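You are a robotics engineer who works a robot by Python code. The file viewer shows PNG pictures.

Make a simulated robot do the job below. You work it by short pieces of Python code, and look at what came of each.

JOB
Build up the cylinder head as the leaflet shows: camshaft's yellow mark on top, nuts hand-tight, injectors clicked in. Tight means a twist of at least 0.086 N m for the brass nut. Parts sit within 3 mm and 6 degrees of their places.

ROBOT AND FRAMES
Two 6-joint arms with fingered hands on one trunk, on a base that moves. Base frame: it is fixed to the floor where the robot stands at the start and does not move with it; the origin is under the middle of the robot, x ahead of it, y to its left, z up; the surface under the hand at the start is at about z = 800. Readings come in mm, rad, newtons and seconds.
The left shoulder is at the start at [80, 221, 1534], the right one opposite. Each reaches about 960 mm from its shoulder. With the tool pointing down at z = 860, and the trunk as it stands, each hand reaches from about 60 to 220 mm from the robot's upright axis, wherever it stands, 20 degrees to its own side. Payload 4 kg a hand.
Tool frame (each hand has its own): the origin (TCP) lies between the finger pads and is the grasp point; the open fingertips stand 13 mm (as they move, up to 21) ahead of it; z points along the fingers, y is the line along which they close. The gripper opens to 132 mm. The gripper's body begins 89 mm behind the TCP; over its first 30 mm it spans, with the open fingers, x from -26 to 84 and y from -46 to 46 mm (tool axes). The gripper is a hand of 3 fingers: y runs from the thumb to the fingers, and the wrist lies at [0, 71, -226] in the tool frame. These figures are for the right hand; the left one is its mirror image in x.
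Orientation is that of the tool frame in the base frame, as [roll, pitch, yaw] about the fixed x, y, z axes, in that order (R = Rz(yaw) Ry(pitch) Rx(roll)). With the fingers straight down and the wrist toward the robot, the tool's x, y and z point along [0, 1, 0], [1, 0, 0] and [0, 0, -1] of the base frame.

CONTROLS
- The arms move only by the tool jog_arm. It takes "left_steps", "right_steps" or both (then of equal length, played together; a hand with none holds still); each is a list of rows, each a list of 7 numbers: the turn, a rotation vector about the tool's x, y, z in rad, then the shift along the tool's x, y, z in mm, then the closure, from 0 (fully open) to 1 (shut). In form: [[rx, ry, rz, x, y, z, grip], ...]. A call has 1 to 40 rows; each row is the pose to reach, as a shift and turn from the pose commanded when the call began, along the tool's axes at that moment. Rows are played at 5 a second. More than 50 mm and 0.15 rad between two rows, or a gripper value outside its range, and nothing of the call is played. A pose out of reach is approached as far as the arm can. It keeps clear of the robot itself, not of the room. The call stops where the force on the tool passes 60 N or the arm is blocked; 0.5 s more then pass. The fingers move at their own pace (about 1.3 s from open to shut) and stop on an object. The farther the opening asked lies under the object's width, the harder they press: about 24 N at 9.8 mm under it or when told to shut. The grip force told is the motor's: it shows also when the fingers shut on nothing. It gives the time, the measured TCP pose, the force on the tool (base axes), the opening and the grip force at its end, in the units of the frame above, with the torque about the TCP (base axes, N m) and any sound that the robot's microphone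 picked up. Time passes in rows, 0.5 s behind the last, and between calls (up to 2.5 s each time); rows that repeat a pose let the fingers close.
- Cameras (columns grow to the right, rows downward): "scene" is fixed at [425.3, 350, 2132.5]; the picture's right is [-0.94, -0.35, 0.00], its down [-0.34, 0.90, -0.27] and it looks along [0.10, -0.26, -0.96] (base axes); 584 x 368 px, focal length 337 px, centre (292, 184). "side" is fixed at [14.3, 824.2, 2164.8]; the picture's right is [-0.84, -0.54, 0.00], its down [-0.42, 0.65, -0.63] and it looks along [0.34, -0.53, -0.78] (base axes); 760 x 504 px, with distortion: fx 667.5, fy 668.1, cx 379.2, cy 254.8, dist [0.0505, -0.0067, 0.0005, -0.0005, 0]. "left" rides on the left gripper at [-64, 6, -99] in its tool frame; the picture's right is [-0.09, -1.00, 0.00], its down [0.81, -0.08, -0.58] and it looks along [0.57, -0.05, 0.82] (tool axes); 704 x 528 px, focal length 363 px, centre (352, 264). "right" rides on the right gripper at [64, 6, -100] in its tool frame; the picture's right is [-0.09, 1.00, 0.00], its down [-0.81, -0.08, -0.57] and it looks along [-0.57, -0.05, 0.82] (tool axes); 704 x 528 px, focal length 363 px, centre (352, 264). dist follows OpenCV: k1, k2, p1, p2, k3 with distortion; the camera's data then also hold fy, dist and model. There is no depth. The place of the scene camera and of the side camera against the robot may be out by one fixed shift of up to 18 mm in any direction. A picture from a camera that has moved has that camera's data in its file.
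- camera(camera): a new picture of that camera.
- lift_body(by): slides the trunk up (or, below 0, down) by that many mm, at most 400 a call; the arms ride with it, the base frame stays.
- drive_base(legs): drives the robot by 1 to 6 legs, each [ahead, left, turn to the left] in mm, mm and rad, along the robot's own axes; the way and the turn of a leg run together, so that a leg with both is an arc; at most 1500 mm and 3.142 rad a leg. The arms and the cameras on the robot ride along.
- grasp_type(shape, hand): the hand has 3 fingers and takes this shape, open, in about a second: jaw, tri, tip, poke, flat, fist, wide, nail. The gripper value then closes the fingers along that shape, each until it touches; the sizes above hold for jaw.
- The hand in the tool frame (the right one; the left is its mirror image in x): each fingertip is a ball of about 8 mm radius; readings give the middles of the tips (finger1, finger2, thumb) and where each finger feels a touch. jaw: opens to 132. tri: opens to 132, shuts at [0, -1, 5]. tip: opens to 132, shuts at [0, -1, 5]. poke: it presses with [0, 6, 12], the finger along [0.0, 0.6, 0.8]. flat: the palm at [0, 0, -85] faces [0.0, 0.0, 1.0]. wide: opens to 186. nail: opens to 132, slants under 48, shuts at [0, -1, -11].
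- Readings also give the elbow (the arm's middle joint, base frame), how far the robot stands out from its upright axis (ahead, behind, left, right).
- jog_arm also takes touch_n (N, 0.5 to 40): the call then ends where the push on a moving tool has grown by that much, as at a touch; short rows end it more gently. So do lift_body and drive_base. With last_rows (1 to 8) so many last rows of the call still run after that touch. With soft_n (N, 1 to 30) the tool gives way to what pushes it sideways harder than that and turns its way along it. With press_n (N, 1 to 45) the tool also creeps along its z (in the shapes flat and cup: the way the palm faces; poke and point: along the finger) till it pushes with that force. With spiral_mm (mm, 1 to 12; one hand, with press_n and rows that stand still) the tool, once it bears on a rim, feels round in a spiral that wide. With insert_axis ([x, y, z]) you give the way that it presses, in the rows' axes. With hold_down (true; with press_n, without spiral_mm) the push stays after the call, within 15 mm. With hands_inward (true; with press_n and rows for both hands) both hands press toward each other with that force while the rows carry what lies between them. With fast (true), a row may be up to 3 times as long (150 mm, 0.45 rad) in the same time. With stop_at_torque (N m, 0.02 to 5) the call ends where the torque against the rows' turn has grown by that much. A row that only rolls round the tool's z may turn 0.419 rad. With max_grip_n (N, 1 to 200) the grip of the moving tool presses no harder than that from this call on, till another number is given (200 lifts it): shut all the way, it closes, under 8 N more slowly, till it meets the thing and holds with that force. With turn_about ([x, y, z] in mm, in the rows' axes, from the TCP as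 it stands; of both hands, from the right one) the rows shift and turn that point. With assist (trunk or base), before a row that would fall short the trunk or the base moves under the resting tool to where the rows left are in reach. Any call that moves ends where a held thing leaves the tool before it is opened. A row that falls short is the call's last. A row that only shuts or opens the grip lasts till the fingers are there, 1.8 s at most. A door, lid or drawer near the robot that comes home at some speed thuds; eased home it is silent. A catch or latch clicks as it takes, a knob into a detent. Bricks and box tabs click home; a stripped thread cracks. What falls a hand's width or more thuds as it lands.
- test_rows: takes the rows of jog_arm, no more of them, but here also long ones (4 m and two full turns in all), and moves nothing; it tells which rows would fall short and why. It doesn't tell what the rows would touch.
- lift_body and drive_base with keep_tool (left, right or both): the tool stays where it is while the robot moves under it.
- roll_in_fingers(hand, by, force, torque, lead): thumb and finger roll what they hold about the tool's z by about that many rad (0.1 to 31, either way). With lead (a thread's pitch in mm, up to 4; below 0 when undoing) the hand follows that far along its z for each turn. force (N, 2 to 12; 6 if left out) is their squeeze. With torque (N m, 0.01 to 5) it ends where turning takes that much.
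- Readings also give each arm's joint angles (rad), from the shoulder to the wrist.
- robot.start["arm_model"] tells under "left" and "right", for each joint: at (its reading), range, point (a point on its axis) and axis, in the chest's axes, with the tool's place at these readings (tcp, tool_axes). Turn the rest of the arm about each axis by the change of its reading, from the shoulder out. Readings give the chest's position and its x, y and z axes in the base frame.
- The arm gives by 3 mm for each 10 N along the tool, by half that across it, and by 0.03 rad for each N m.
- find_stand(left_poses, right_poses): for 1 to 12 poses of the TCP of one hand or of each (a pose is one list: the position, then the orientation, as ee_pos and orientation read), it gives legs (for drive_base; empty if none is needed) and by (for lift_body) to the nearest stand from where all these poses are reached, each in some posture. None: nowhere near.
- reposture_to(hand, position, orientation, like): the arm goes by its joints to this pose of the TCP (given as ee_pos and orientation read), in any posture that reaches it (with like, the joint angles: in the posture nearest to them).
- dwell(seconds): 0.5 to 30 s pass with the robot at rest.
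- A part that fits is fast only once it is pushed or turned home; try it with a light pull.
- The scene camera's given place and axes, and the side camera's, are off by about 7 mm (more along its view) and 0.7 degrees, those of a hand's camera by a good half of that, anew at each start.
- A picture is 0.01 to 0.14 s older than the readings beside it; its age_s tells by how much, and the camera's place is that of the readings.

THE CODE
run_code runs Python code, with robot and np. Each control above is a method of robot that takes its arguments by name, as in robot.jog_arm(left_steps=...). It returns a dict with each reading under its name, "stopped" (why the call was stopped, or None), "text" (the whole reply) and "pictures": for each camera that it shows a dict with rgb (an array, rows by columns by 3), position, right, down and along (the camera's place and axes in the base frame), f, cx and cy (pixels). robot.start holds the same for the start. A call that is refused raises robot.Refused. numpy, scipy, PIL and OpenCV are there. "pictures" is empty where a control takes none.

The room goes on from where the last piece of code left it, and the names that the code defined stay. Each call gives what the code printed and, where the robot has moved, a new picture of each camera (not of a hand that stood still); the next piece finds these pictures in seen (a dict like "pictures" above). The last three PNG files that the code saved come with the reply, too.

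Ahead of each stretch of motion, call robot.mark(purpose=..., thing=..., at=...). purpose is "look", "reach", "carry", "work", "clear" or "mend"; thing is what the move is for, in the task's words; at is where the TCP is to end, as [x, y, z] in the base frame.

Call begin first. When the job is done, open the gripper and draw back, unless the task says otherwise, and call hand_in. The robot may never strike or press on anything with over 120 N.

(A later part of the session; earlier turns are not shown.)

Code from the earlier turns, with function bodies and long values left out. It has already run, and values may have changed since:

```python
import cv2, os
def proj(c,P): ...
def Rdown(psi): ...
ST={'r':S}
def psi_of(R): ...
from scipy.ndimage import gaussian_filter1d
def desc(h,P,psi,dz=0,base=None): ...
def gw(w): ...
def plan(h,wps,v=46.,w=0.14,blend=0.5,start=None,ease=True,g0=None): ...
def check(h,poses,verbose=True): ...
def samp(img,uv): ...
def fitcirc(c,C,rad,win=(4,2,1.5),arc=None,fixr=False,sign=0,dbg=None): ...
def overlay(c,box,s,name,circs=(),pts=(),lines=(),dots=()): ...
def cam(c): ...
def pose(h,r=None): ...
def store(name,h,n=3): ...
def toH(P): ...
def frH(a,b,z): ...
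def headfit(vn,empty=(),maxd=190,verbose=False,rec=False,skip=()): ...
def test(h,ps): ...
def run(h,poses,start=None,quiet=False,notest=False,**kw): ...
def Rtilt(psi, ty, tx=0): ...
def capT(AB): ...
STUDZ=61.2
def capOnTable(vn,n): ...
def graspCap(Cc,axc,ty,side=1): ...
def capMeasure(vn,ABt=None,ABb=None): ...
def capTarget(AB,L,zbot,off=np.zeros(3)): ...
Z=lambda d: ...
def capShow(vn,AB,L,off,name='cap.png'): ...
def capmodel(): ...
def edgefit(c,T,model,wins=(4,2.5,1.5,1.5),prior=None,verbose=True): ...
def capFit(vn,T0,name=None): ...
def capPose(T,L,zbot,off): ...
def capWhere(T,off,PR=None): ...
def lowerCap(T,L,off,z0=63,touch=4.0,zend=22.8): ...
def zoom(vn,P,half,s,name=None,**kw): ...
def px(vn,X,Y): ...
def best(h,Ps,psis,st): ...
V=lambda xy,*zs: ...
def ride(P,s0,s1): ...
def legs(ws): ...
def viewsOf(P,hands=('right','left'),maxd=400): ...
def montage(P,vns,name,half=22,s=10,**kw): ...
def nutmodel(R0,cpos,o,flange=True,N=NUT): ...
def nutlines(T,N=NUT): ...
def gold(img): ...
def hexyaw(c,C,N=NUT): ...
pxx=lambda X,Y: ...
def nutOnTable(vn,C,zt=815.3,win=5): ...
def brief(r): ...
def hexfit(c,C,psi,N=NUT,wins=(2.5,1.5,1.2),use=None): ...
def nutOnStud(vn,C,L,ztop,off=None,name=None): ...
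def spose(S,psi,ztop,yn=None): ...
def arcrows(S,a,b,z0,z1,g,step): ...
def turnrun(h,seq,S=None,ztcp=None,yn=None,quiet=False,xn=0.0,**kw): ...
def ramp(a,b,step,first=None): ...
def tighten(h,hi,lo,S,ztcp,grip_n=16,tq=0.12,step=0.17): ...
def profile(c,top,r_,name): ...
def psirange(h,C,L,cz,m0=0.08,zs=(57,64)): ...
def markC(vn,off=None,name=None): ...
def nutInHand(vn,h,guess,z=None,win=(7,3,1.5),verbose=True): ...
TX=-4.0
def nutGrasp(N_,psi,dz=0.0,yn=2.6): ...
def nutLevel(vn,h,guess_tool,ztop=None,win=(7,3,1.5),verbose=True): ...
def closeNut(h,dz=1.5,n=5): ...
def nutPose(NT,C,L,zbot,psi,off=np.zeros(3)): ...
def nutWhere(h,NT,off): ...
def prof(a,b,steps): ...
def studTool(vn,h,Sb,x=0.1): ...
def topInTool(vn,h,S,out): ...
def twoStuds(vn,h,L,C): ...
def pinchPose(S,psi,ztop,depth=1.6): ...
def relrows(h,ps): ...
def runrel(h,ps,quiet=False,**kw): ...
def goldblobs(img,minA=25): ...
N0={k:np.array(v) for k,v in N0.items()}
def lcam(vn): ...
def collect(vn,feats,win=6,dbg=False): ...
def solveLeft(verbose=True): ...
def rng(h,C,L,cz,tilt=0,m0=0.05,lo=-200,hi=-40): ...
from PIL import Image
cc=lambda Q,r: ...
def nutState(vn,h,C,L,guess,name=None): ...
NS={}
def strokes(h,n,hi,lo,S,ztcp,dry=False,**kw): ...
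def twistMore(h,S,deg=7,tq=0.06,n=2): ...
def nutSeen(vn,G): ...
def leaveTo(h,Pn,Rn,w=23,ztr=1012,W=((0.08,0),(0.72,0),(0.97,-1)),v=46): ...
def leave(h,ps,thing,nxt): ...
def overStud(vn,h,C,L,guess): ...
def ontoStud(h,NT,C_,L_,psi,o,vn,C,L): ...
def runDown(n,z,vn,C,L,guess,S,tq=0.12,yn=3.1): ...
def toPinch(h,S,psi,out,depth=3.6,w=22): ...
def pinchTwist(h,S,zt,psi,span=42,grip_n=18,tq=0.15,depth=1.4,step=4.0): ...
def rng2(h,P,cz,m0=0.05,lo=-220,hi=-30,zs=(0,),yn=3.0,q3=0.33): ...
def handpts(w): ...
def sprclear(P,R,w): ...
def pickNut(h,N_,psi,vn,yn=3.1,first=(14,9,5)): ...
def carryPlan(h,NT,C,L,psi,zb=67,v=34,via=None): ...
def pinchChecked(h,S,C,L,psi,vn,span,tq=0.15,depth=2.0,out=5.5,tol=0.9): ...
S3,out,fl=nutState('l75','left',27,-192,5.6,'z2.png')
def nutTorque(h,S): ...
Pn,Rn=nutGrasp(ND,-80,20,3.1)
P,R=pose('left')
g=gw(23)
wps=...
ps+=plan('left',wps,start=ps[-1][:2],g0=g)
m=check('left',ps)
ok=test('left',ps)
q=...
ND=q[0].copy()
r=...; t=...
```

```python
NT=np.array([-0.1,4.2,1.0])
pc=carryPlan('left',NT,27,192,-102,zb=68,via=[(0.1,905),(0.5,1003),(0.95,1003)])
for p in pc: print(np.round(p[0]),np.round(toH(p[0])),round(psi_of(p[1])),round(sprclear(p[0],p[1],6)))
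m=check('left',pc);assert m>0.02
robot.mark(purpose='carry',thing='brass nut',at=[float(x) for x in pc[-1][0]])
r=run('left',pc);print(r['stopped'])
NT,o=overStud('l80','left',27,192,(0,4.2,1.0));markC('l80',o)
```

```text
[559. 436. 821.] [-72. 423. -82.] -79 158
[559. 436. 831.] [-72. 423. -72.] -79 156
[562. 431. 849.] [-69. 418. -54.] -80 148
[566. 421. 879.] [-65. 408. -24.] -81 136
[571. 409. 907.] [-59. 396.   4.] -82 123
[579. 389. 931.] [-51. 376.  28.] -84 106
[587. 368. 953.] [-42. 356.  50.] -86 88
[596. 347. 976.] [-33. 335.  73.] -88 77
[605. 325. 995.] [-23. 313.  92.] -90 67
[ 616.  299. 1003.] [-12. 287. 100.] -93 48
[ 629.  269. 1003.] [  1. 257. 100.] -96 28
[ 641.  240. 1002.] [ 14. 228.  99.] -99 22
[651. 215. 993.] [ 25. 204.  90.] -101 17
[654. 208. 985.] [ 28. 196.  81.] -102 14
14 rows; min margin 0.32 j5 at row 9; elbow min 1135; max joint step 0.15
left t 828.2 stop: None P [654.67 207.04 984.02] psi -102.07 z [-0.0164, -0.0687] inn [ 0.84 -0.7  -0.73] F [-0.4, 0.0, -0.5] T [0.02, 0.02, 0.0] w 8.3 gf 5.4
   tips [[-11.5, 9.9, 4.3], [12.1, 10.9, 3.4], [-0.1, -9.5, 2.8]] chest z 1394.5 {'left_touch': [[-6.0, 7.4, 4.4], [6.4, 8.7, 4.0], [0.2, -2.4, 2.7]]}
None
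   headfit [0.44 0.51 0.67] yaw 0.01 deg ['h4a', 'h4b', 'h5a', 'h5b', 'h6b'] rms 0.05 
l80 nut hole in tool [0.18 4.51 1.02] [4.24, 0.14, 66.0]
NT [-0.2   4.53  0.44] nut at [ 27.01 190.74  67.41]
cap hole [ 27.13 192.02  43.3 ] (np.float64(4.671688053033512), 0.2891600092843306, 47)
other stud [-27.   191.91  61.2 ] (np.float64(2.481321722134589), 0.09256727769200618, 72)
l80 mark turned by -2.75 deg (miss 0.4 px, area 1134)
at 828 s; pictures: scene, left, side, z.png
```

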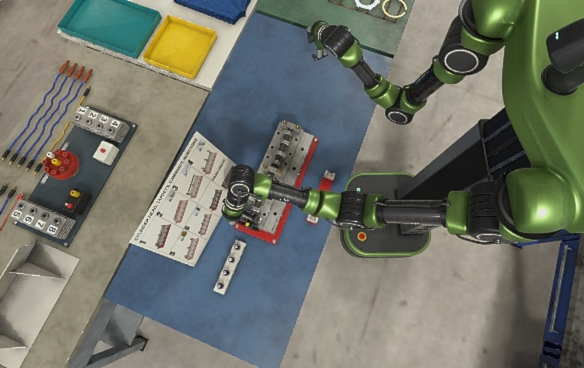

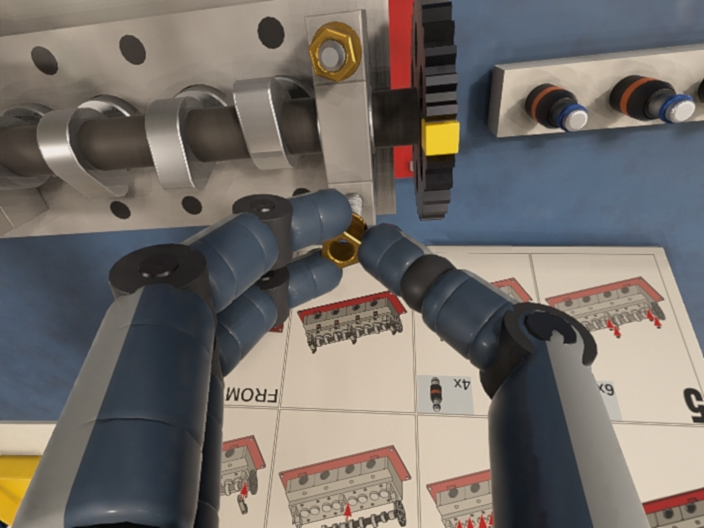

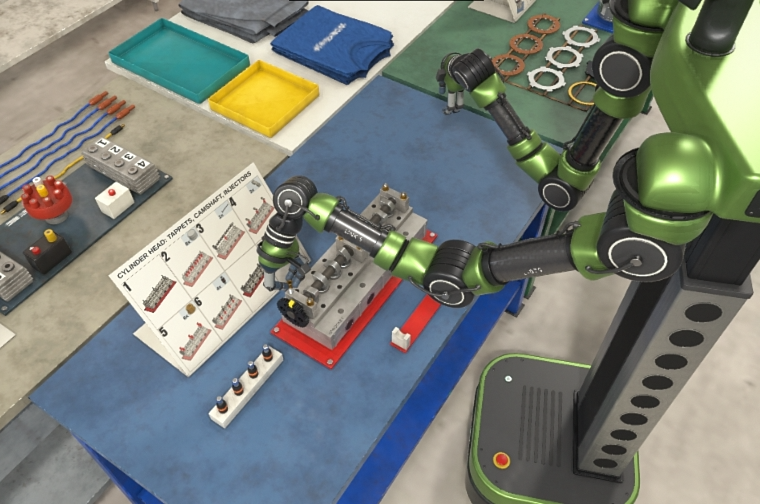

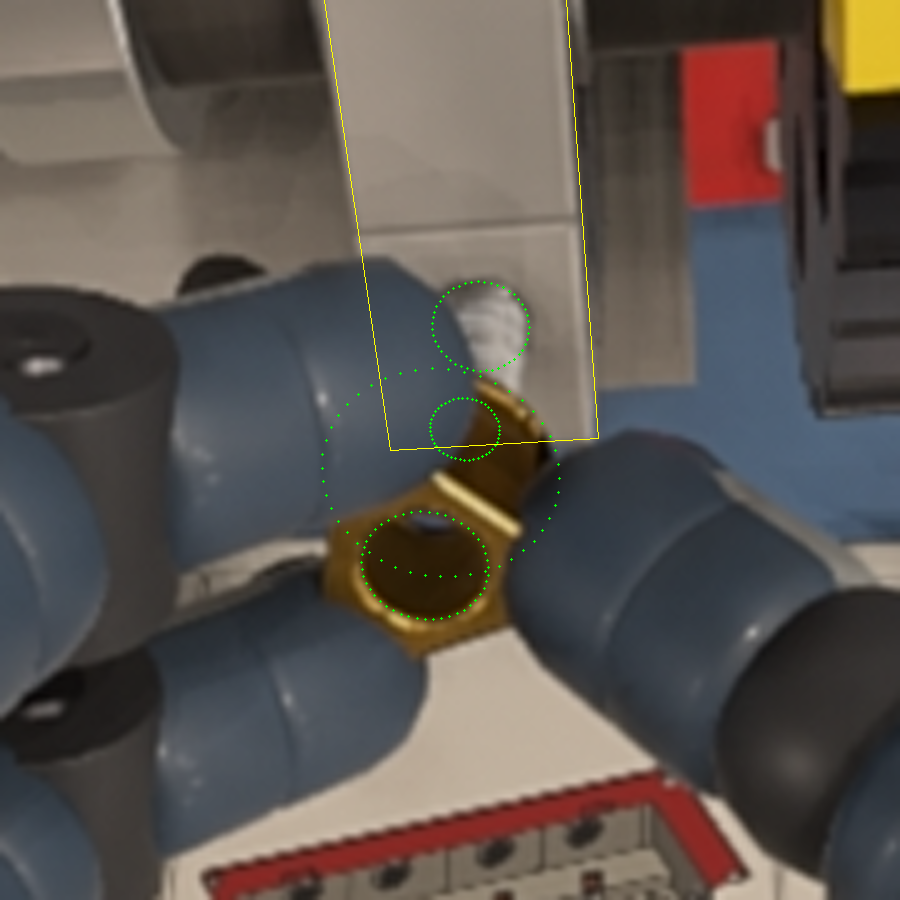

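```python
store('l80','left',8)
NT=NT+[0.1,0.35,0.15]
S,out,fl=ontoStud('left',NT,27.1,192.0,-102,o,'l81',27,192)
P,R=pose('left');print('clear',sprclear(P,R,4))
```

```text
left t 830.7 stop: stopped in row 8 (left hand): the force on the tool changed by as much as was asked; the commanded pose now lies on the row's line, as far along as the tool got P [654.71 208.59 965.4 ] psi -102.01 z [-0.0145, -0.0676] inn [-0.04  1.27  0.78] F [-1.7, -1.4, 0.3] T [-0.02, 0.02, 0.02] w 6.4 gf 4.9
   tips [[-11.9, 10.1, 4.9], [11.8, 10.6, 5.2], [-0.1, -9.5, 2.8]] chest z 1394.5 {'left_touch': [[-6.0, 7.5, 7.2], [5.9, 7.7, 5.1], [-0.3, -1.3, 3.3]], 'stopped in row 8 (left hand)': "the force on the tool changed by as much as was asked; the commanded pose now lies on the row's line, as far along as the tool got"}
stopped in row 8 (left hand): the force on the tool changed by as much as was asked; the commanded pose now lies on the row's line, as far along as the tool got [ 27.06 191.92  48.66]
   headfit [-0.1  -0.19 -0.14] yaw 0.10 deg ['h4a', 'h5a', 'h5b', 'h6b'] rms 0.08 
l81 stud [ 27.37 192.01  61.2 ] r 2.55 | stud stands out 1.12 side 0.22 flats 18.4 af 12.52 res 0.04 n 22
   nut top at tool z 3.2 (centred) / 2.7 (head)
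[653.36 203.2  964.19] [-0.19  5.46  1.59]
clear 2.6357025058435024
at 831 s; pictures: scene, left, side, z.png
```

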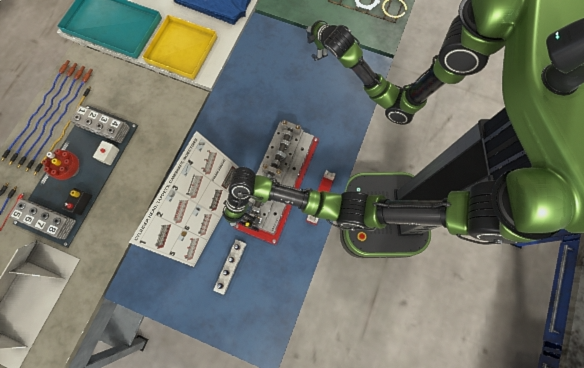

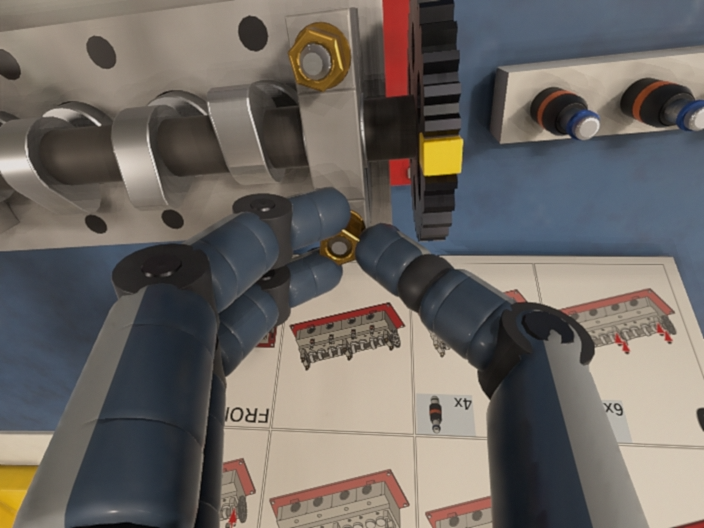

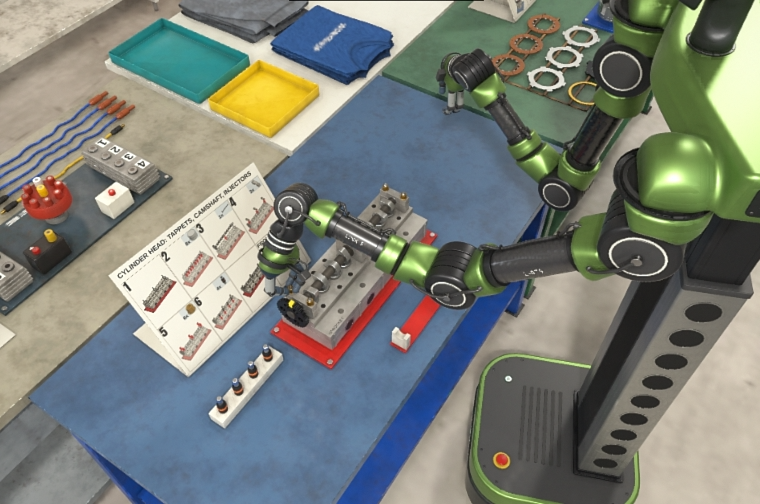

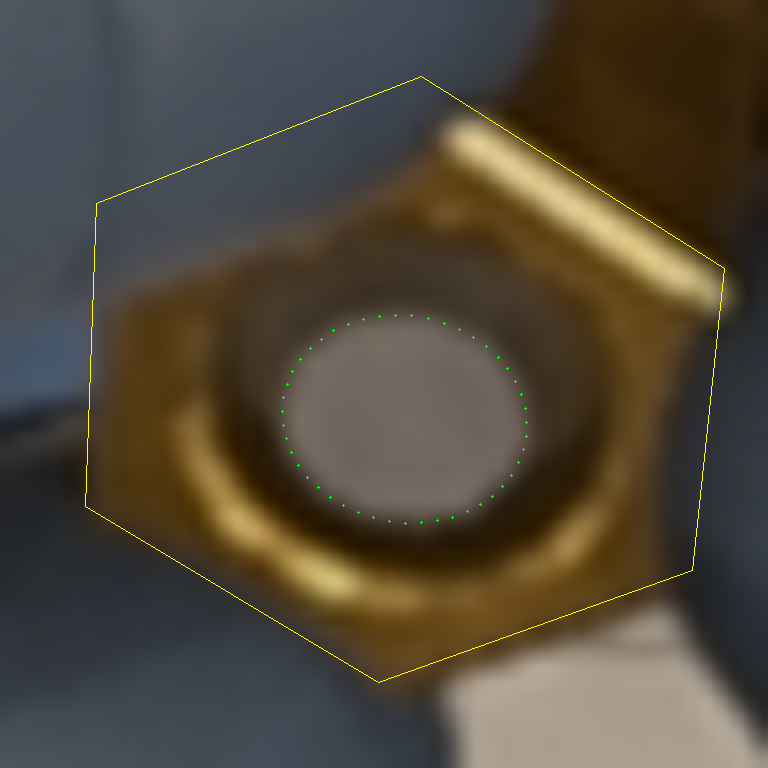

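```python
P,R=pose('left');print(rng2('left',frH(27,192,57),ST['r']['chest position'][2],zs=(0,5),m0=0.03))
hi,lo=-108,-156
robot.mark(purpose='work',thing='brass nut',at=[float(x) for x in P])
r=turnrun('left',[(a,1,0,1.0) for a in ramp(-102,lo,0.25,0.1)],S,P[2]-0.5,yn=4.4,xn=-0.1,press_n=3);brief(r)
S1,out,fl=nutState('l82','left',27,192,1.1,'z.png');topInTool('l82','left',S1,out);P,R=pose('left');print(S1,R.T@(S1-P))
```

```text
-52..-156(104) -176..-220(44)
left t 832.3 stop: None P [657.34 205.35 964.39] psi -155.94 z [0.0004, 0.0014] inn [-0.3  -0.37  1.55] F [-2.7, 0.2, 3.2] T [0.02, 0.06, -0.01] w 5.2 gf 5.0
   tips [[-12.0, 10.2, 5.0], [11.8, 10.6, 5.2], [-0.1, -9.5, 2.8]] chest z 1394.5 {'left_touch': [[-7.0, 8.3, 9.8], [6.0, 8.0, 5.0], [-0.6, -2.5, 3.9]]}
   took 1.6 s
['clock: 832.3', "left joints allow a turn about the tool's z of: [0.0, -2.094]"]
   headfit [-0.58 -0.08 -1.27] yaw -0.20 deg ['h4a', 'h5a', 'h6b', 'i3', 'i4'] rms 0.16 
l82 stud [ 27.09 192.3   61.2 ] r 2.54 | stud stands out 1.35 side 0.01 flats 25.5 af 12.58 res 0.03 n 20
   nut top at tool z 3.3 (centred) / 2.7 (head)
[652.61 203.6  963.06] [-0.33  5.03  1.32]
at 832 s; pictures: scene, left, side, z.png
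```

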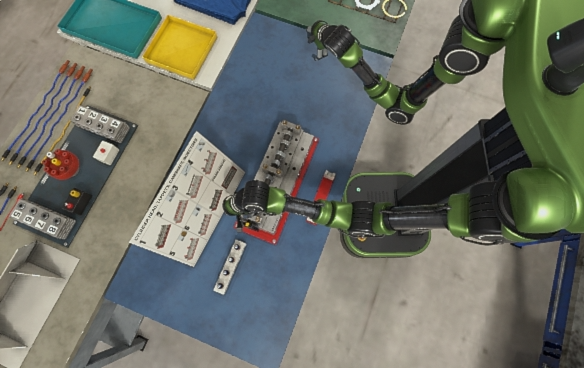

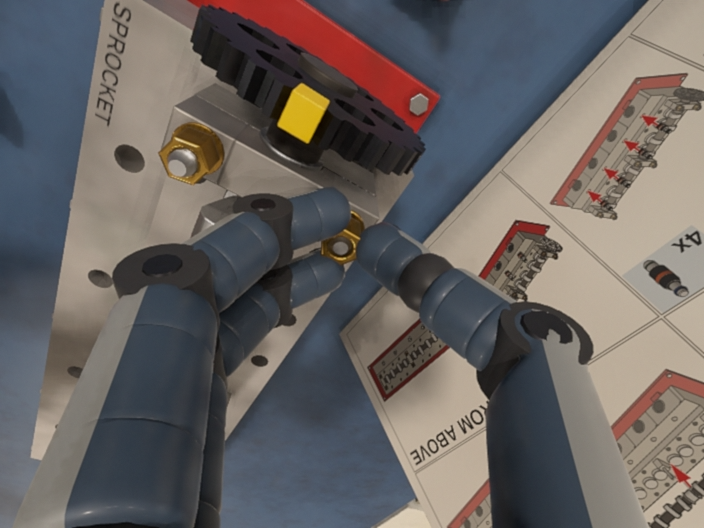

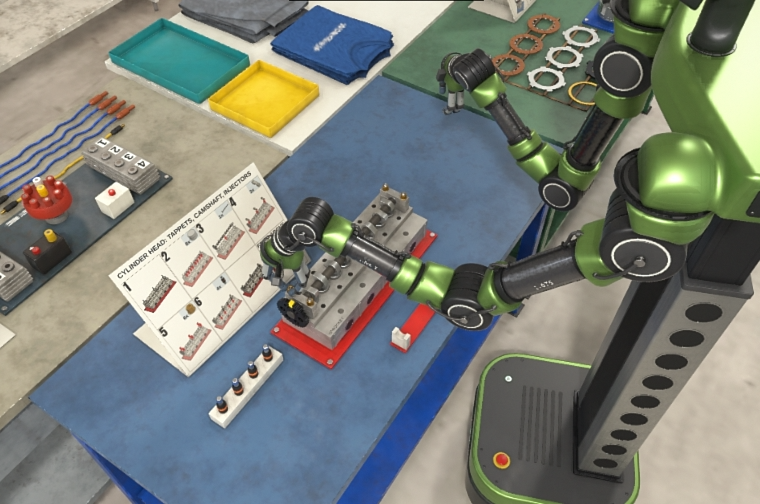

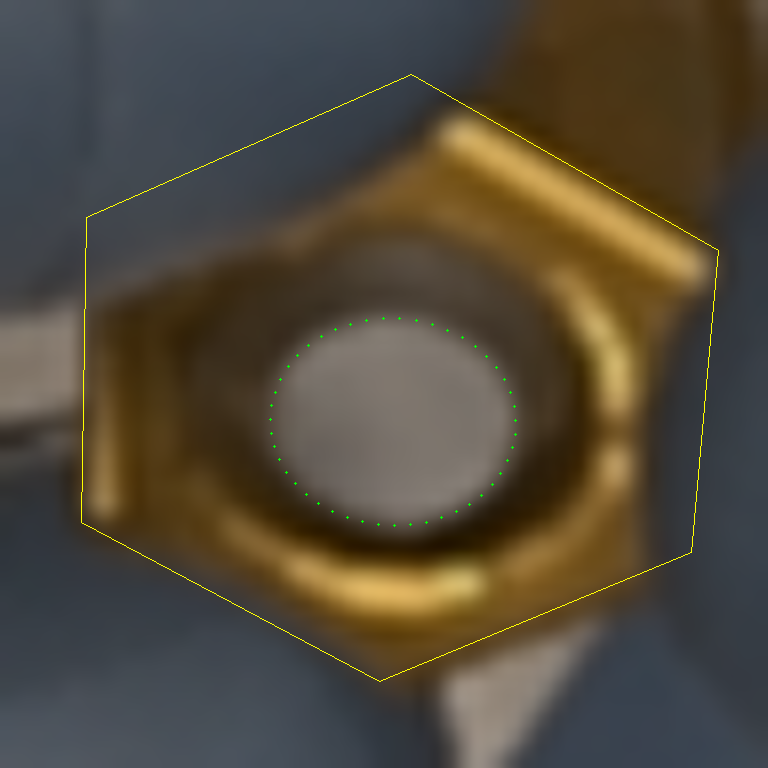

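```python
for zt in(61.5,59.5,57.5):
  for w,yn in((17,2.6),(15,2.6),(15,2.0)):
    print('z',zt,'w',w,yn,[(a,float(round(sprclear(frH(27,192,zt)-Rdown(a)@[0,yn,0],Rdown(a),w),1))) for a in range(-100,-121,-4)])
c=cam('l81');o=headfit('l81',maxd=260)
th=np.radians(np.arange(0,361,5));ring=lambda L,r:np.array([frH(r*np.cos(t),L,24.3+r*np.sin(t)) for t in th])+o
overlay(c,(360,0,520,280),4,'a.png',lines=[ring(219.5,41),ring(228,41)])
```

```text
z 61.5 w 17 2.6 [(-100, -0.4), (-104, 0.5), (-108, 1.5), (-112, 2.4), (-116, 3.4), (-120, 4.5)]
z 61.5 w 15 2.6 [(-100, 0.3), (-104, 1.1), (-108, 2.1), (-112, 3.1), (-116, 4.0), (-120, 5.0)]
z 61.5 w 15 2.0 [(-100, 0.8), (-104, 1.5), (-108, 2.4), (-112, 3.4), (-116, 4.4), (-120, 5.3)]
z 59.5 w 17 2.6 [(-100, -1.3), (-104, -0.5), (-108, 0.5), (-112, 1.6), (-116, 2.7), (-120, 3.7)]
z 59.5 w 15 2.6 [(-100, -0.7), (-104, 0.2), (-108, 1.1), (-112, 2.1), (-116, 3.2), (-120, 4.3)]
z 59.5 w 15 2.0 [(-100, -0.3), (-104, 0.6), (-108, 1.5), (-112, 2.4), (-116, 3.4), (-120, 4.5)]
z 57.5 w 17 2.6 [(-100, -2.4), (-104, -1.3), (-108, -0.4), (-112, 0.7), (-116, 1.8), (-120, 3.0)]
z 57.5 w 15 2.6 [(-100, -1.7), (-104, -0.8), (-108, 0.3), (-112, 1.3), (-116, 2.3), (-120, 3.4)]
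z 57.5 w 15 2.0 [(-100, -1.3), (-104, -0.4), (-108, 0.6), (-112, 1.6), (-116, 2.6), (-120, 3.7)]
   headfit [-0.1  -0.19 -0.14] yaw 0.10 deg ['h4a', 'h5a', 'h5b', 'h6b'] rms 0.08 
at 832 s; pictures: a.png
```

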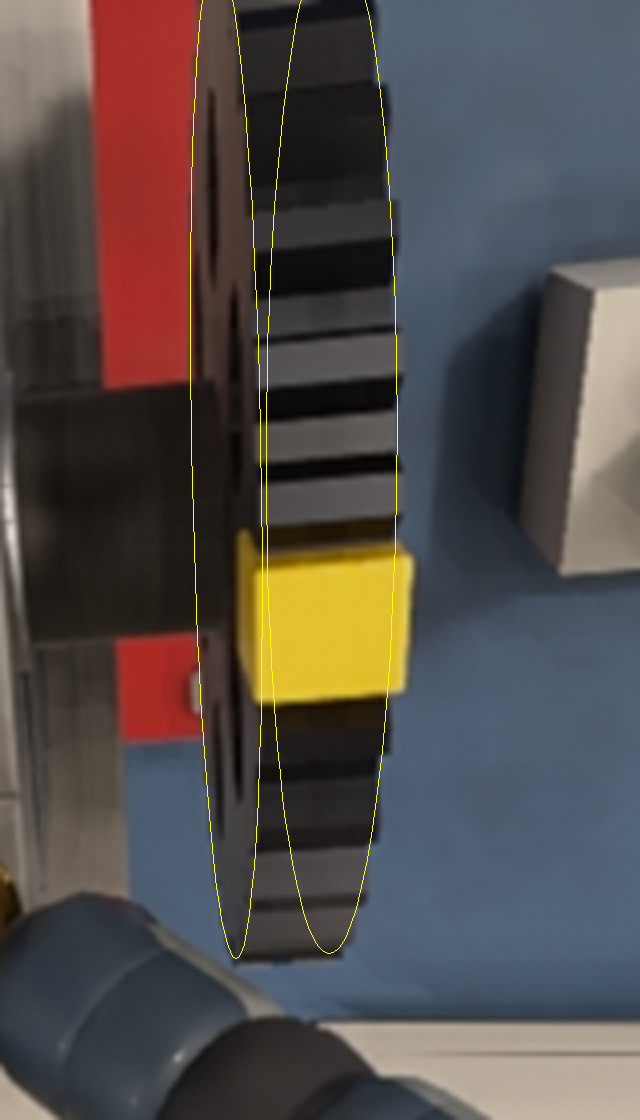

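```python
def shortStrokes(h,n,hi,lo,S,ztcp,w=15,**kw):
    p0=psi_of(pose(h)[1]);p0=lo+((p0-lo+180)%360-180);seq=[];g=gw(w);span=np.radians(hi-lo)
    for i in range(n):
        seq+=[(None if i==0 else lo,1 if i else 0,0,g)]
        seq+=[(a,1,0,g) for a in (ramp(p0,hi,0.417,0.12) if i==0 else ramp(lo,hi,0.417))]
        seq+=[(hi,1,0,1.0)]+[(a,1,0,1.0) for a in prof(hi,lo,[(span-0.12)/2]*2+[0.12])]
    assert len(seq)<=40,len(seq)
    return turnrun(h,seq,S,ztcp,**kw)
def runDown2(n,z,vn,guess,S,tq=0.12,yn=2.7,C=27,L=192):
    r=shortStrokes('left',n,hi,lo,S,z,yn=yn,xn=0.0,max_grip_n=10,stop_at_torque=tq);brief(r)
    S2,out,fl=nutState(vn,'left',C,L,guess,'z.png');topInTool(vn,'left',S2,out);P,R=pose('left');print(S2,R.T@(S2-P));markC(vn,NS['o'])
    return S2,out,fl
hi,lo=-108.5,-156;markC('l82')
SA=np.r_[S1[0]+0.2,S1[1]-0.1,S1[2]]
S2,out,fl=runDown2(5,963.3,'l83',2.3,SA)
```

```text
headfit [-0.58 -0.08 -1.27] yaw -0.20 deg ['h4a', 'h5a', 'h6b', 'i3', 'i4'] rms 0.16 
l82 mark turned by -2.75 deg (miss 3.5 px, area 1764)
left t 847.8 stop: None P [655.63 204.72 963.16] psi -156.02 z [0.0004, -0.0004] inn [ 1.03  0.35 -0.4 ] F [2.2, 2.7, 0.3] T [-0.02, 0.05, -0.01] w 5.9 gf 10.2
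   tips [[-11.8, 7.7, 3.6], [11.9, 9.5, 3.3], [-0.2, -9.9, 2.3]] chest z 1394.6 {'left_touch': [[-4.9, 6.9, 9.1], [7.0, 7.3, 7.0], [-0.9, -2.8, 3.1]]}
   took 15.5 s
['clock: 847.8', "left joints allow a turn about the tool's z of: [0.0, -2.094]"]
   headfit [-0.81 -0.33  0.46] yaw -0.02 deg ['h4a', 'i3', 'i4'] rms 0.02 
l83 stud [ 27.46 191.6   61.2 ] r 2.56 | stud stands out 1.28 side 0.18 flats 19.2 af 13.21 res 0.04 n 32
   nut top at tool z -1.3 (centred) / -0.4 (head)
[652.74 202.64 964.79] [ 0.72  3.49 -1.63]
l83 mark turned by -2.75 deg (miss 1.4 px, area 1909)
at 848 s; pictures: scene, left, side, z.png
```

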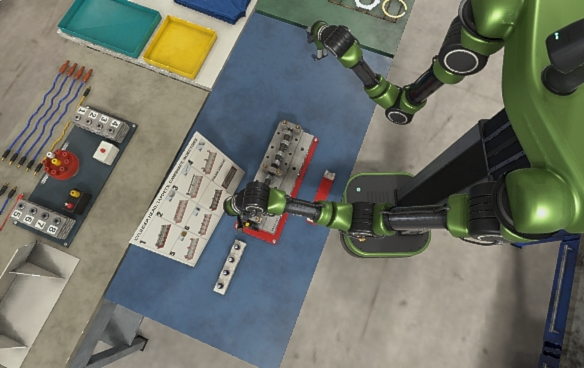

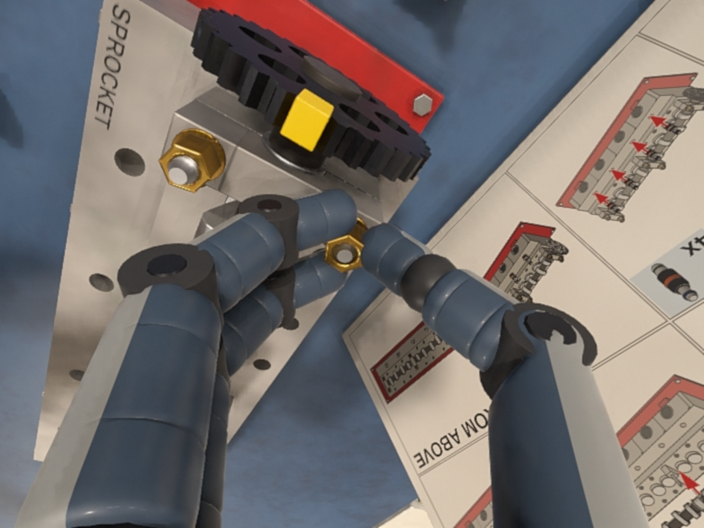

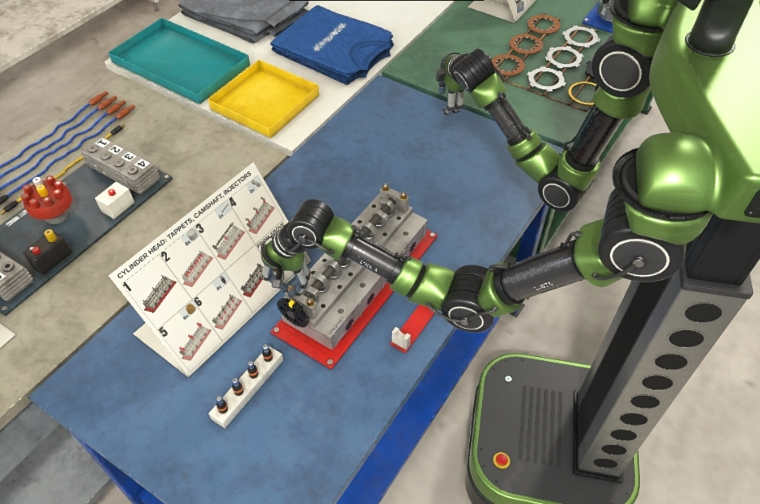

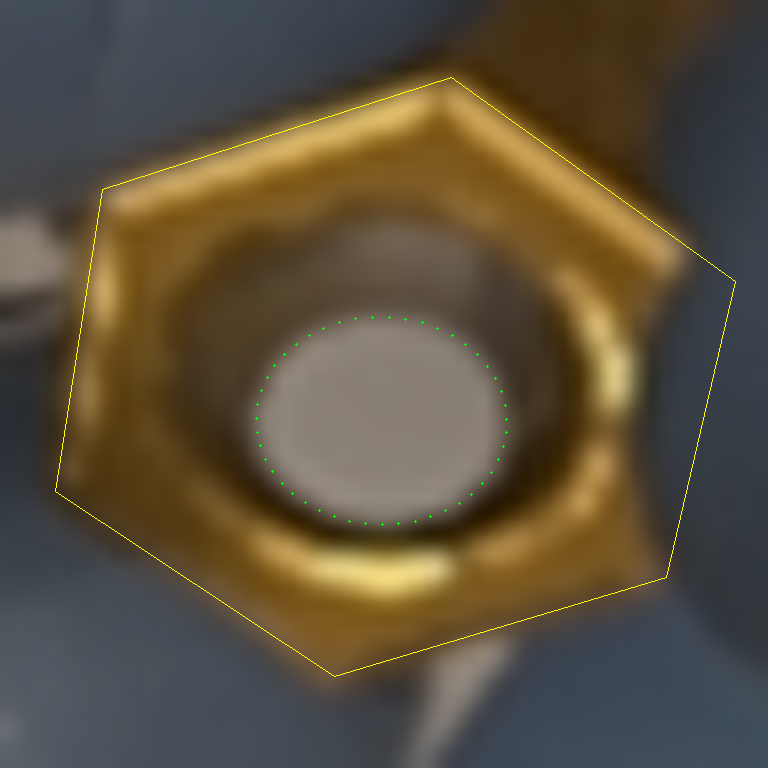

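```python
def shortStrokes(h,n,hi,lo,S,ztcp,w=18,**kw):
    p0=psi_of(pose(h)[1]);p0=lo+((p0-lo+180)%360-180);seq=[];g=gw(w);span=np.radians(hi-lo);pr_=[(span-0.1)/2]*2+[0.1]
    for i in range(n):
        seq+=[(None if i==0 else lo,1 if i else 0,0,g)]
        seq+=[(a,1,0,g) for a in (prof(p0,hi,[0.12,0.41,span-0.53]) if i==0 else prof(lo,hi,pr_))]
        seq+=[(hi,1,0,1.0)]+[(a,1,0,1.0) for a in prof(hi,lo,pr_)]
    assert len(seq)<=40,len(seq)
    return turnrun(h,seq,S,ztcp,**kw)
hi,lo=-107,-156
print(sprclear(frH(27,192,61.3)-Rdown(hi)@[0,1.8,0],Rdown(hi),18))
SA=np.r_[S2[0]+0.2,S2[1]+0.3,S2[2]]
S2,out,fl=runDown2(3,964.9,'l84',1.9,SA,yn=1.8)
```

```text
1.3337197483412204
left t 858.4 stop: None P [654.77 203.36 964.78] psi -155.92 z [-0.0011, 0.0017] inn [ 0.53 -0.89 -0.35] F [-0.5, 1.0, -0.4] T [0.06, 0.02, 0.02] w 6.0 gf 7.0
   tips [[-12.1, 7.9, 4.5], [11.6, 6.6, 4.8], [0.1, -11.4, 2.5]] chest z 1394.6 {'left_touch': [[-7.1, 4.8, 9.1], [6.8, 5.3, 3.9], [2.0, -5.1, 2.9]]}
   took 10.6 s
['clock: 858.4', "left joints allow a turn about the tool's z of: [0.0, -2.094]"]
   headfit [-0.29 -0.81 -0.1 ] yaw -0.13 deg ['h4a', 'h5a', 'i3', 'i4'] rms 0.22 
l84 stud [ 27.06 192.19  61.2 ] r 2.51 | stud stands out 2.28 side 0.01 flats 36.5 af 12.67 res 0.04 n 22
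   nut top at tool z 3.3 (centred) / 2.8 (head)
[652.87 202.76 964.23] [-0.22  1.98  0.55]
l84 mark turned by -3.00 deg (miss 2.9 px, area 1770)
at 858 s; pictures: scene, side, z.png
```

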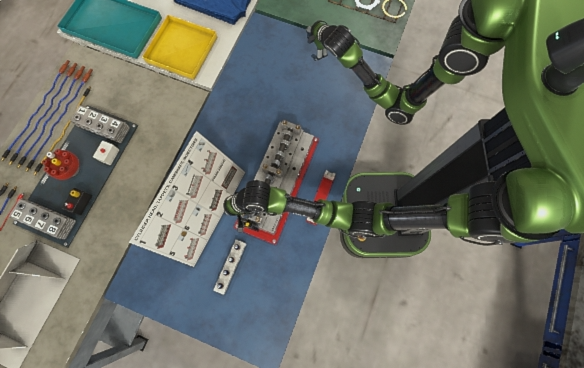

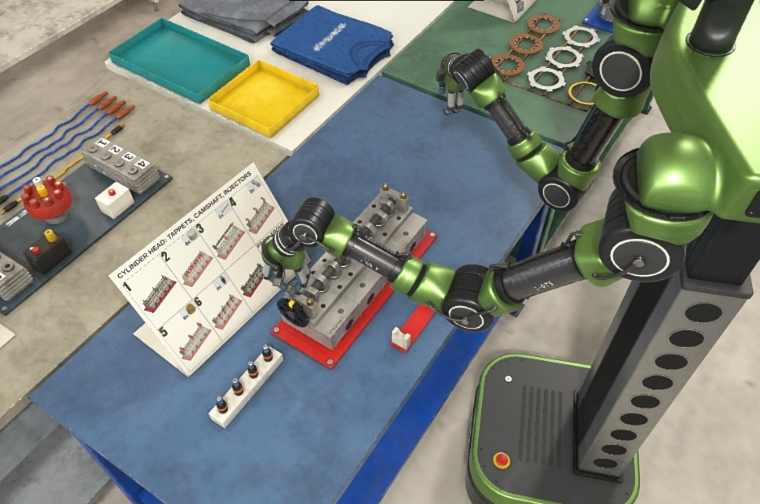

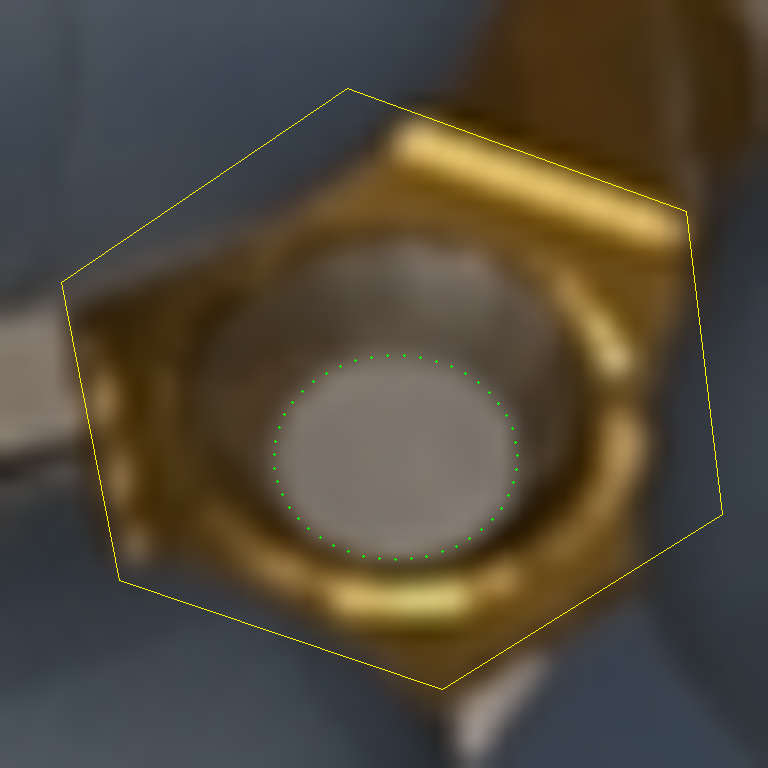

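```python
print([desc('left',np.r_[S2[:2],963]-Rdown(a)@[0,1.6,0],a) for a in(-156,-157,-158)])
hi,lo=-108,-157
print(sprclear(frH(27,192,60.4)-Rdown(hi)@[0,1.6,0],Rdown(hi),18))
S2,out,fl=runDown2(5,963.6,'l85',3.0,S2+[0,0.1,0],yn=1.6)
```

```text
['0.07j6 e1100', '0.05j6 e1100', '0.03j6 e1100']
1.2322591164475405
left t 874.2 stop: None P [654.61 203.49 963.13] psi -156.99 z [0.0007, 0.0014] inn [ 0.76  0.01 -1.34] F [2.7, 1.1, -0.4] T [-0.04, 0.03, 0.01] w 5.5 gf 10.2
   tips [[-12.2, 8.8, 5.4], [12.2, 7.7, 3.6], [0.1, -10.4, 3.3]] chest z 1394.6 {'left_touch': [[-5.5, 7.1, 8.8], [6.8, 5.3, 10.5], [-0.5, -4.4, 2.8]]}
   took 15.8 s
['clock: 874.2', "left joints allow a turn about the tool's z of: [0.0, -2.269]"]
   headfit [-0.81 -0.17  0.59] yaw -0.03 deg ['h4a', 'h5a', 'i3', 'i4'] rms 0.10 
l85 stud [ 27.24 192.01  61.2 ] r 2.49 | stud stands out 2.22 side 0.25 flats 14.4 af 12.99 res 0.08 n 29
   nut top at tool z 1.4 (centred) / 0.4 (head)
[652.52 203.21 964.92] [-0.56  2.02 -1.79]
l85 mark turned by -2.75 deg (miss 2.0 px, area 1866)
at 874 s; pictures: scene, side, z.png
```

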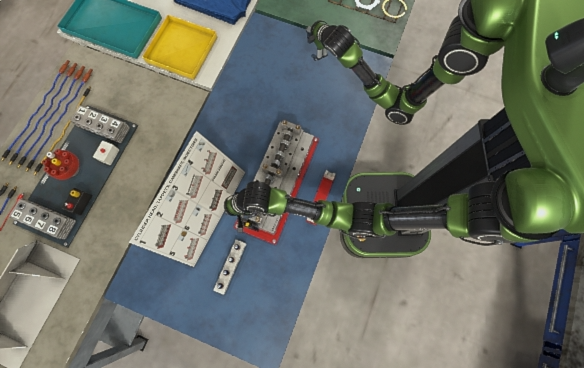

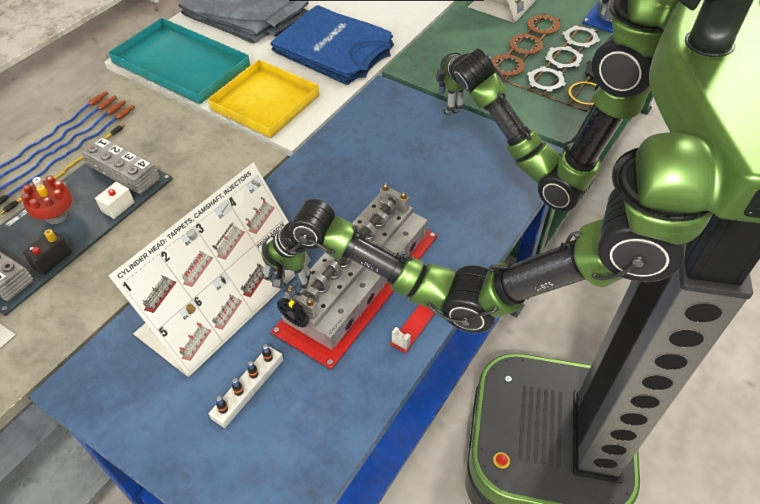

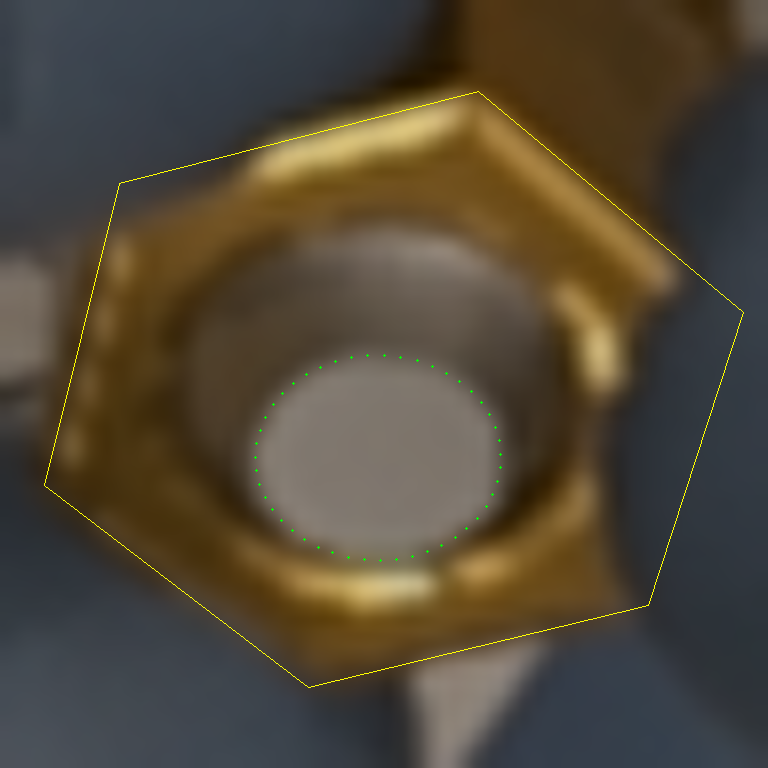

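```python
def boreOut(vn,C,L,guess,name=None,rb=4.15):
    import io,contextlib
    with contextlib.redirect_stdout(io.StringIO()): o=headfit(vn,maxd=260)
    c=cam(vn);S=fitcirc(c,frH(C,L,STUDZ)+o,2.6,win=(5,2,1.5),sign=-1);S=fitcirc(c,S[0],2.53,win=(1.5,1.2),sign=-1,fixr=True)[0]
    th=np.radians(np.arange(0,360,5));U=np.c_[np.cos(th),np.sin(th),0*th]
    img=c['rgb'].astype(float);chroma=((img[...,0]-img[...,2])/(img.sum(2)+30))[...,None]*np.ones(3)
    from scipy.ndimage import map_coordinates
    def sm(uv): return map_coordinates(chroma[...,0],[uv[:,1]-.5,uv[:,0]-.5],order=1)
    sc=[];outs=np.arange(-0.5,6.5,0.05);cp=c['position']
    for z in outs:
        Q=S-[0,0,z];a=sm(proj(c,Q+(rb+0.45)*U));b=sm(proj(c,Q+(rb-0.45)*U));sc.append(np.clip(a-b,0,None).mean())
    sc=np.array(sc);k=sc.argmax()
    if name: zoom(vn,S-[0,0,outs[k]],24,10,name,circs=[(S-[0,0,outs[k]],rb),(S,2.53)])
    return round(float(outs[k]),2),round(float(sc[k]),3)
for C,L,vs in((-27,-192,(25,26,27,28,29,30,31,32)),(-27,0,(39,40,41,42,43,44,45,47,49,52,54)),(27,-192,(62,63,64,65,66,67,68,70)),(27,192,(81,82,83,84,85))):
    print(C,L,[(v,boreOut('l%d'%v,C,L,0)[0]) for v in vs])
ims=[zoom('l%d'%v,frH(27,192,59),22,9) for v in(82,83,84,85)]
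Image.fromarray(np.vstack([np.hstack(ims[:2]),np.hstack(ims[2:])])).save('a.png')
```

```text
-27 -192 [(25, 2.1), (26, 2.2), (27, 2.2), (28, 3.0), (29, 4.05), (30, 4.65), (31, 5.4), (32, 5.9)]
-27 0 [(39, 1.9), (40, 2.2), (41, 2.6), (42, 3.55), (43, 4.05), (44, 4.15), (45, 4.45), (47, 5.15), (49, 5.45), (52, 5.75), (54, 5.75)]
27 -192 [(62, 2.0), (63, 2.15), (64, 2.35), (65, 3.55), (66, 3.65), (67, 5.4), (68, 6.0), (70, 5.65)]
27 192 [(81, 2.05), (82, 2.1), (83, 2.4), (84, 2.7), (85, 2.85)]
at 874 s; pictures: a.png
```

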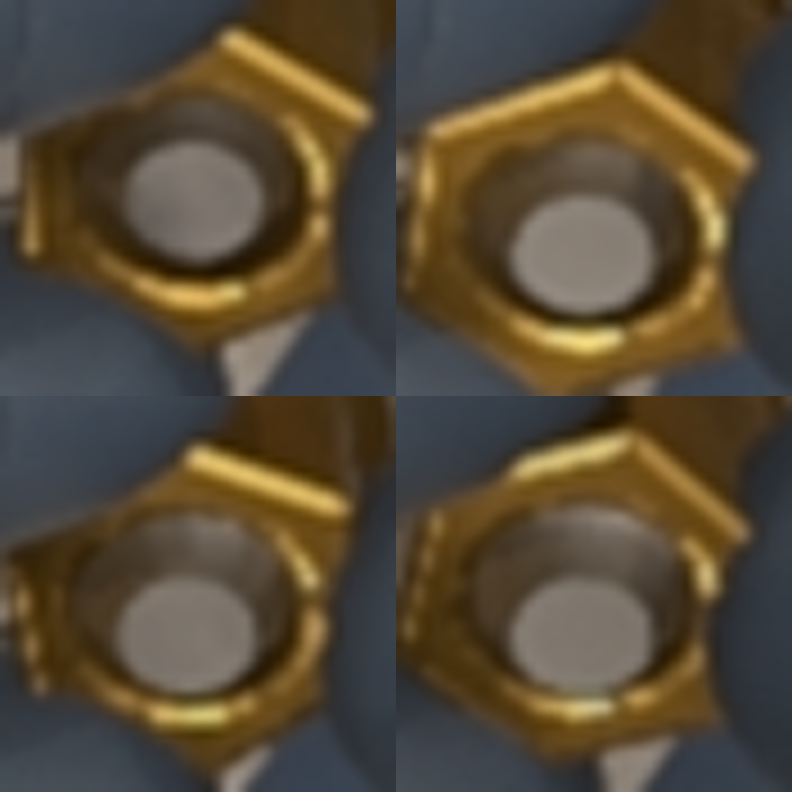

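```python
import io,contextlib
def rimProfile(vn,C,L):
    with contextlib.redirect_stdout(io.StringIO()): o=headfit(vn,maxd=260)
    c=cam(vn);S=fitcirc(c,frH(C,L,STUDZ)+o,2.6,win=(5,2,1.5),sign=-1);S=fitcirc(c,S[0],2.53,win=(1.5,1.2),sign=-1,fixr=True)[0]
    d=S-c['position'];d[2]=0;d/=np.linalg.norm(d);a0=np.arctan2(d[1],d[0]);outs=np.arange(-2,8,0.05);pr=[]
    th=a0+np.radians(np.arange(-16,17,4));U=np.c_[np.cos(th),np.sin(th),0*th]
    for z in outs: pr.append(samp(c['rgb'],proj(c,S-[0,0,z]+4.6*U)).mean(0))
    return outs,np.array(pr)
import matplotlib;matplotlib.use('Agg')
```

```text
Traceback (most recent call last):
  File "code250", line 10, in <module>
    import matplotlib;matplotlib.use('Agg')
    ^^^^^^^^^^^^^^^^^
ModuleNotFoundError: No module named 'matplotlib'
at 874 s; pictures: none, as the robot has not moved
```

```python
rows=[]
for C,L,vs in((-27,-192,(25,26,27,28)),(-27,0,(39,40,41,42)),(27,-192,(62,63,64,65)),(27,192,(81,82,83,84,85))):
    for v in vs:
        outs,pr_=rimProfile('l%d'%v,C,L);I=pr_[:,0]-pr_[:,2];g=np.gradient(gaussian_filter1d(I,3));m=(outs<4)
        print(v,'edge at %.2f'%outs[m][g[m].argmin()],'peak %.2f'%outs[m][I[m].argmax()],end=' | ')
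        s=np.clip(pr_[None].repeat(36,0),0,255).astype(np.uint8);s=cv2.resize(s,(1000,36));
        for z in range(-2,8): cv2.line(s,((z+2)*100,28),((z+2)*100,36),(255,255,255),1)
        cv2.putText(s,str(v),(950,22),0,0.6,(255,255,255),1);rows.append(s)
    print()
Image.fromarray(np.vstack(rows)).save('a.png')
```

```text
25 edge at 1.35 peak 0.25 | 26 edge at 1.85 peak 0.65 | 27 edge at 2.40 peak 0.35 | 28 edge at 2.80 peak 1.40 | 
39 edge at 1.00 peak -0.50 | 40 edge at 1.70 peak 0.15 | 41 edge at 2.75 peak 1.35 | 42 edge at 3.75 peak 2.45 | 
62 edge at 1.25 peak 0.00 | 63 edge at 1.80 peak 0.00 | 64 edge at 2.45 peak 0.35 | 65 edge at 3.50 peak 1.55 | 
81 edge at 1.40 peak 0.15 | 82 edge at 1.65 peak 0.45 | 83 edge at 2.10 peak 0.65 | 84 edge at 2.50 peak 1.50 | 85 edge at 2.85 peak 1.55 |
at 874 s; pictures: a.png
```

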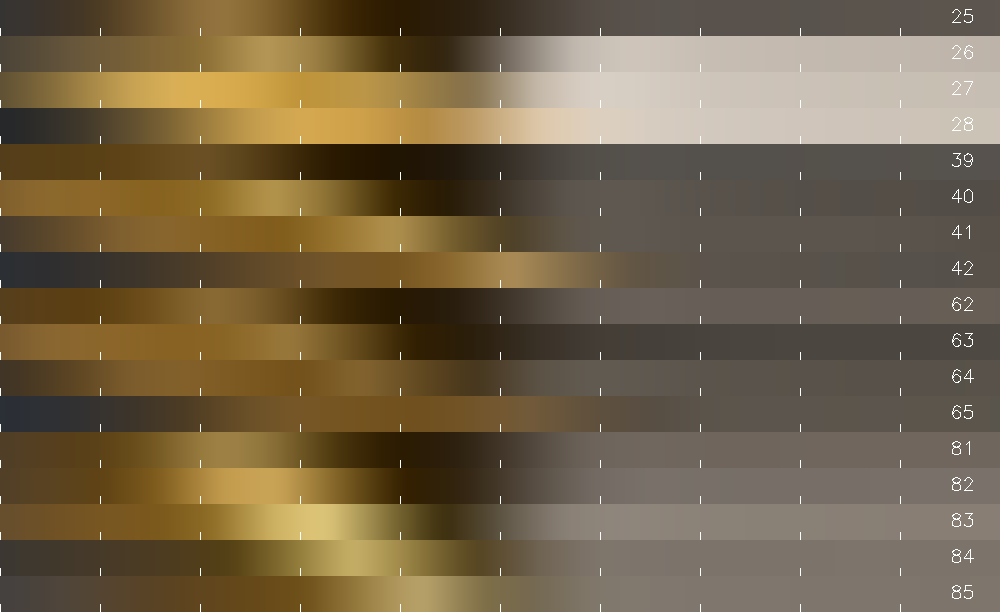

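```python
def rimStrip(vs,C=27,L=192,name='a.png'):
    rows=[]
    for v in vs:
        outs,pr_=rimProfile('l%d'%v,C,L);s=np.clip(pr_[None].repeat(36,0),0,255).astype(np.uint8);s=cv2.resize(s,(1000,36))
        for z in range(-2,8): cv2.line(s,((z+2)*100,28),((z+2)*100,36),(255,255,255),1)
        cv2.putText(s,str(v),(950,22),0,0.6,(255,255,255),1);rows.append(s)
    Image.fromarray(np.vstack(rows)).save(name)
hi,lo=-108,-157
S2,out,fl=runDown2(5,963.3,'l86',3.2,S2+[0.2,0.0,0],yn=1.6);rimStrip((84,85,86))
```

```text
left t 892.1 stop: None P [654.49 204.13 963.51] psi -156.91 z [0.0015, -0.0007] inn [0.83 0.84 0.61] F [1.2, -0.4, 0.6] T [-0.04, -0.01, 0.01] w 3.1 gf 8.2
   tips [[-11.8, 7.7, 4.3], [11.6, 8.5, 6.1], [-0.4, -12.2, 4.3]] chest z 1393.5 {'left_touch': [[-7.1, 3.9, 5.3], [6.1, 6.0, 10.3], [1.1, -5.2, 3.6]]}
   took 17.9 s
['clock: 892.1', "left joints allow a turn about the tool's z of: [0.0, -2.269]"]
   headfit [-0.75  0.34 -0.3 ] yaw -0.02 deg ['h4a', 'h5a', 'i3', 'i4'] rms 0.04 
l86 stud [ 27.74 191.35  61.2 ] r 2.72 | stud stands out 4.15 side 0.05 flats 33.4 af 12.71 res 0.06 n 23
   nut top at tool z 3.1 (centred) / 3.6 (head)
[653.08 203.06 964.03] [ 0.43  1.72 -0.52]
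l86 mark turned by -2.50 deg (miss 1.5 px, area 1879)
at 892 s; pictures: scene, side, z.png, a.png
```

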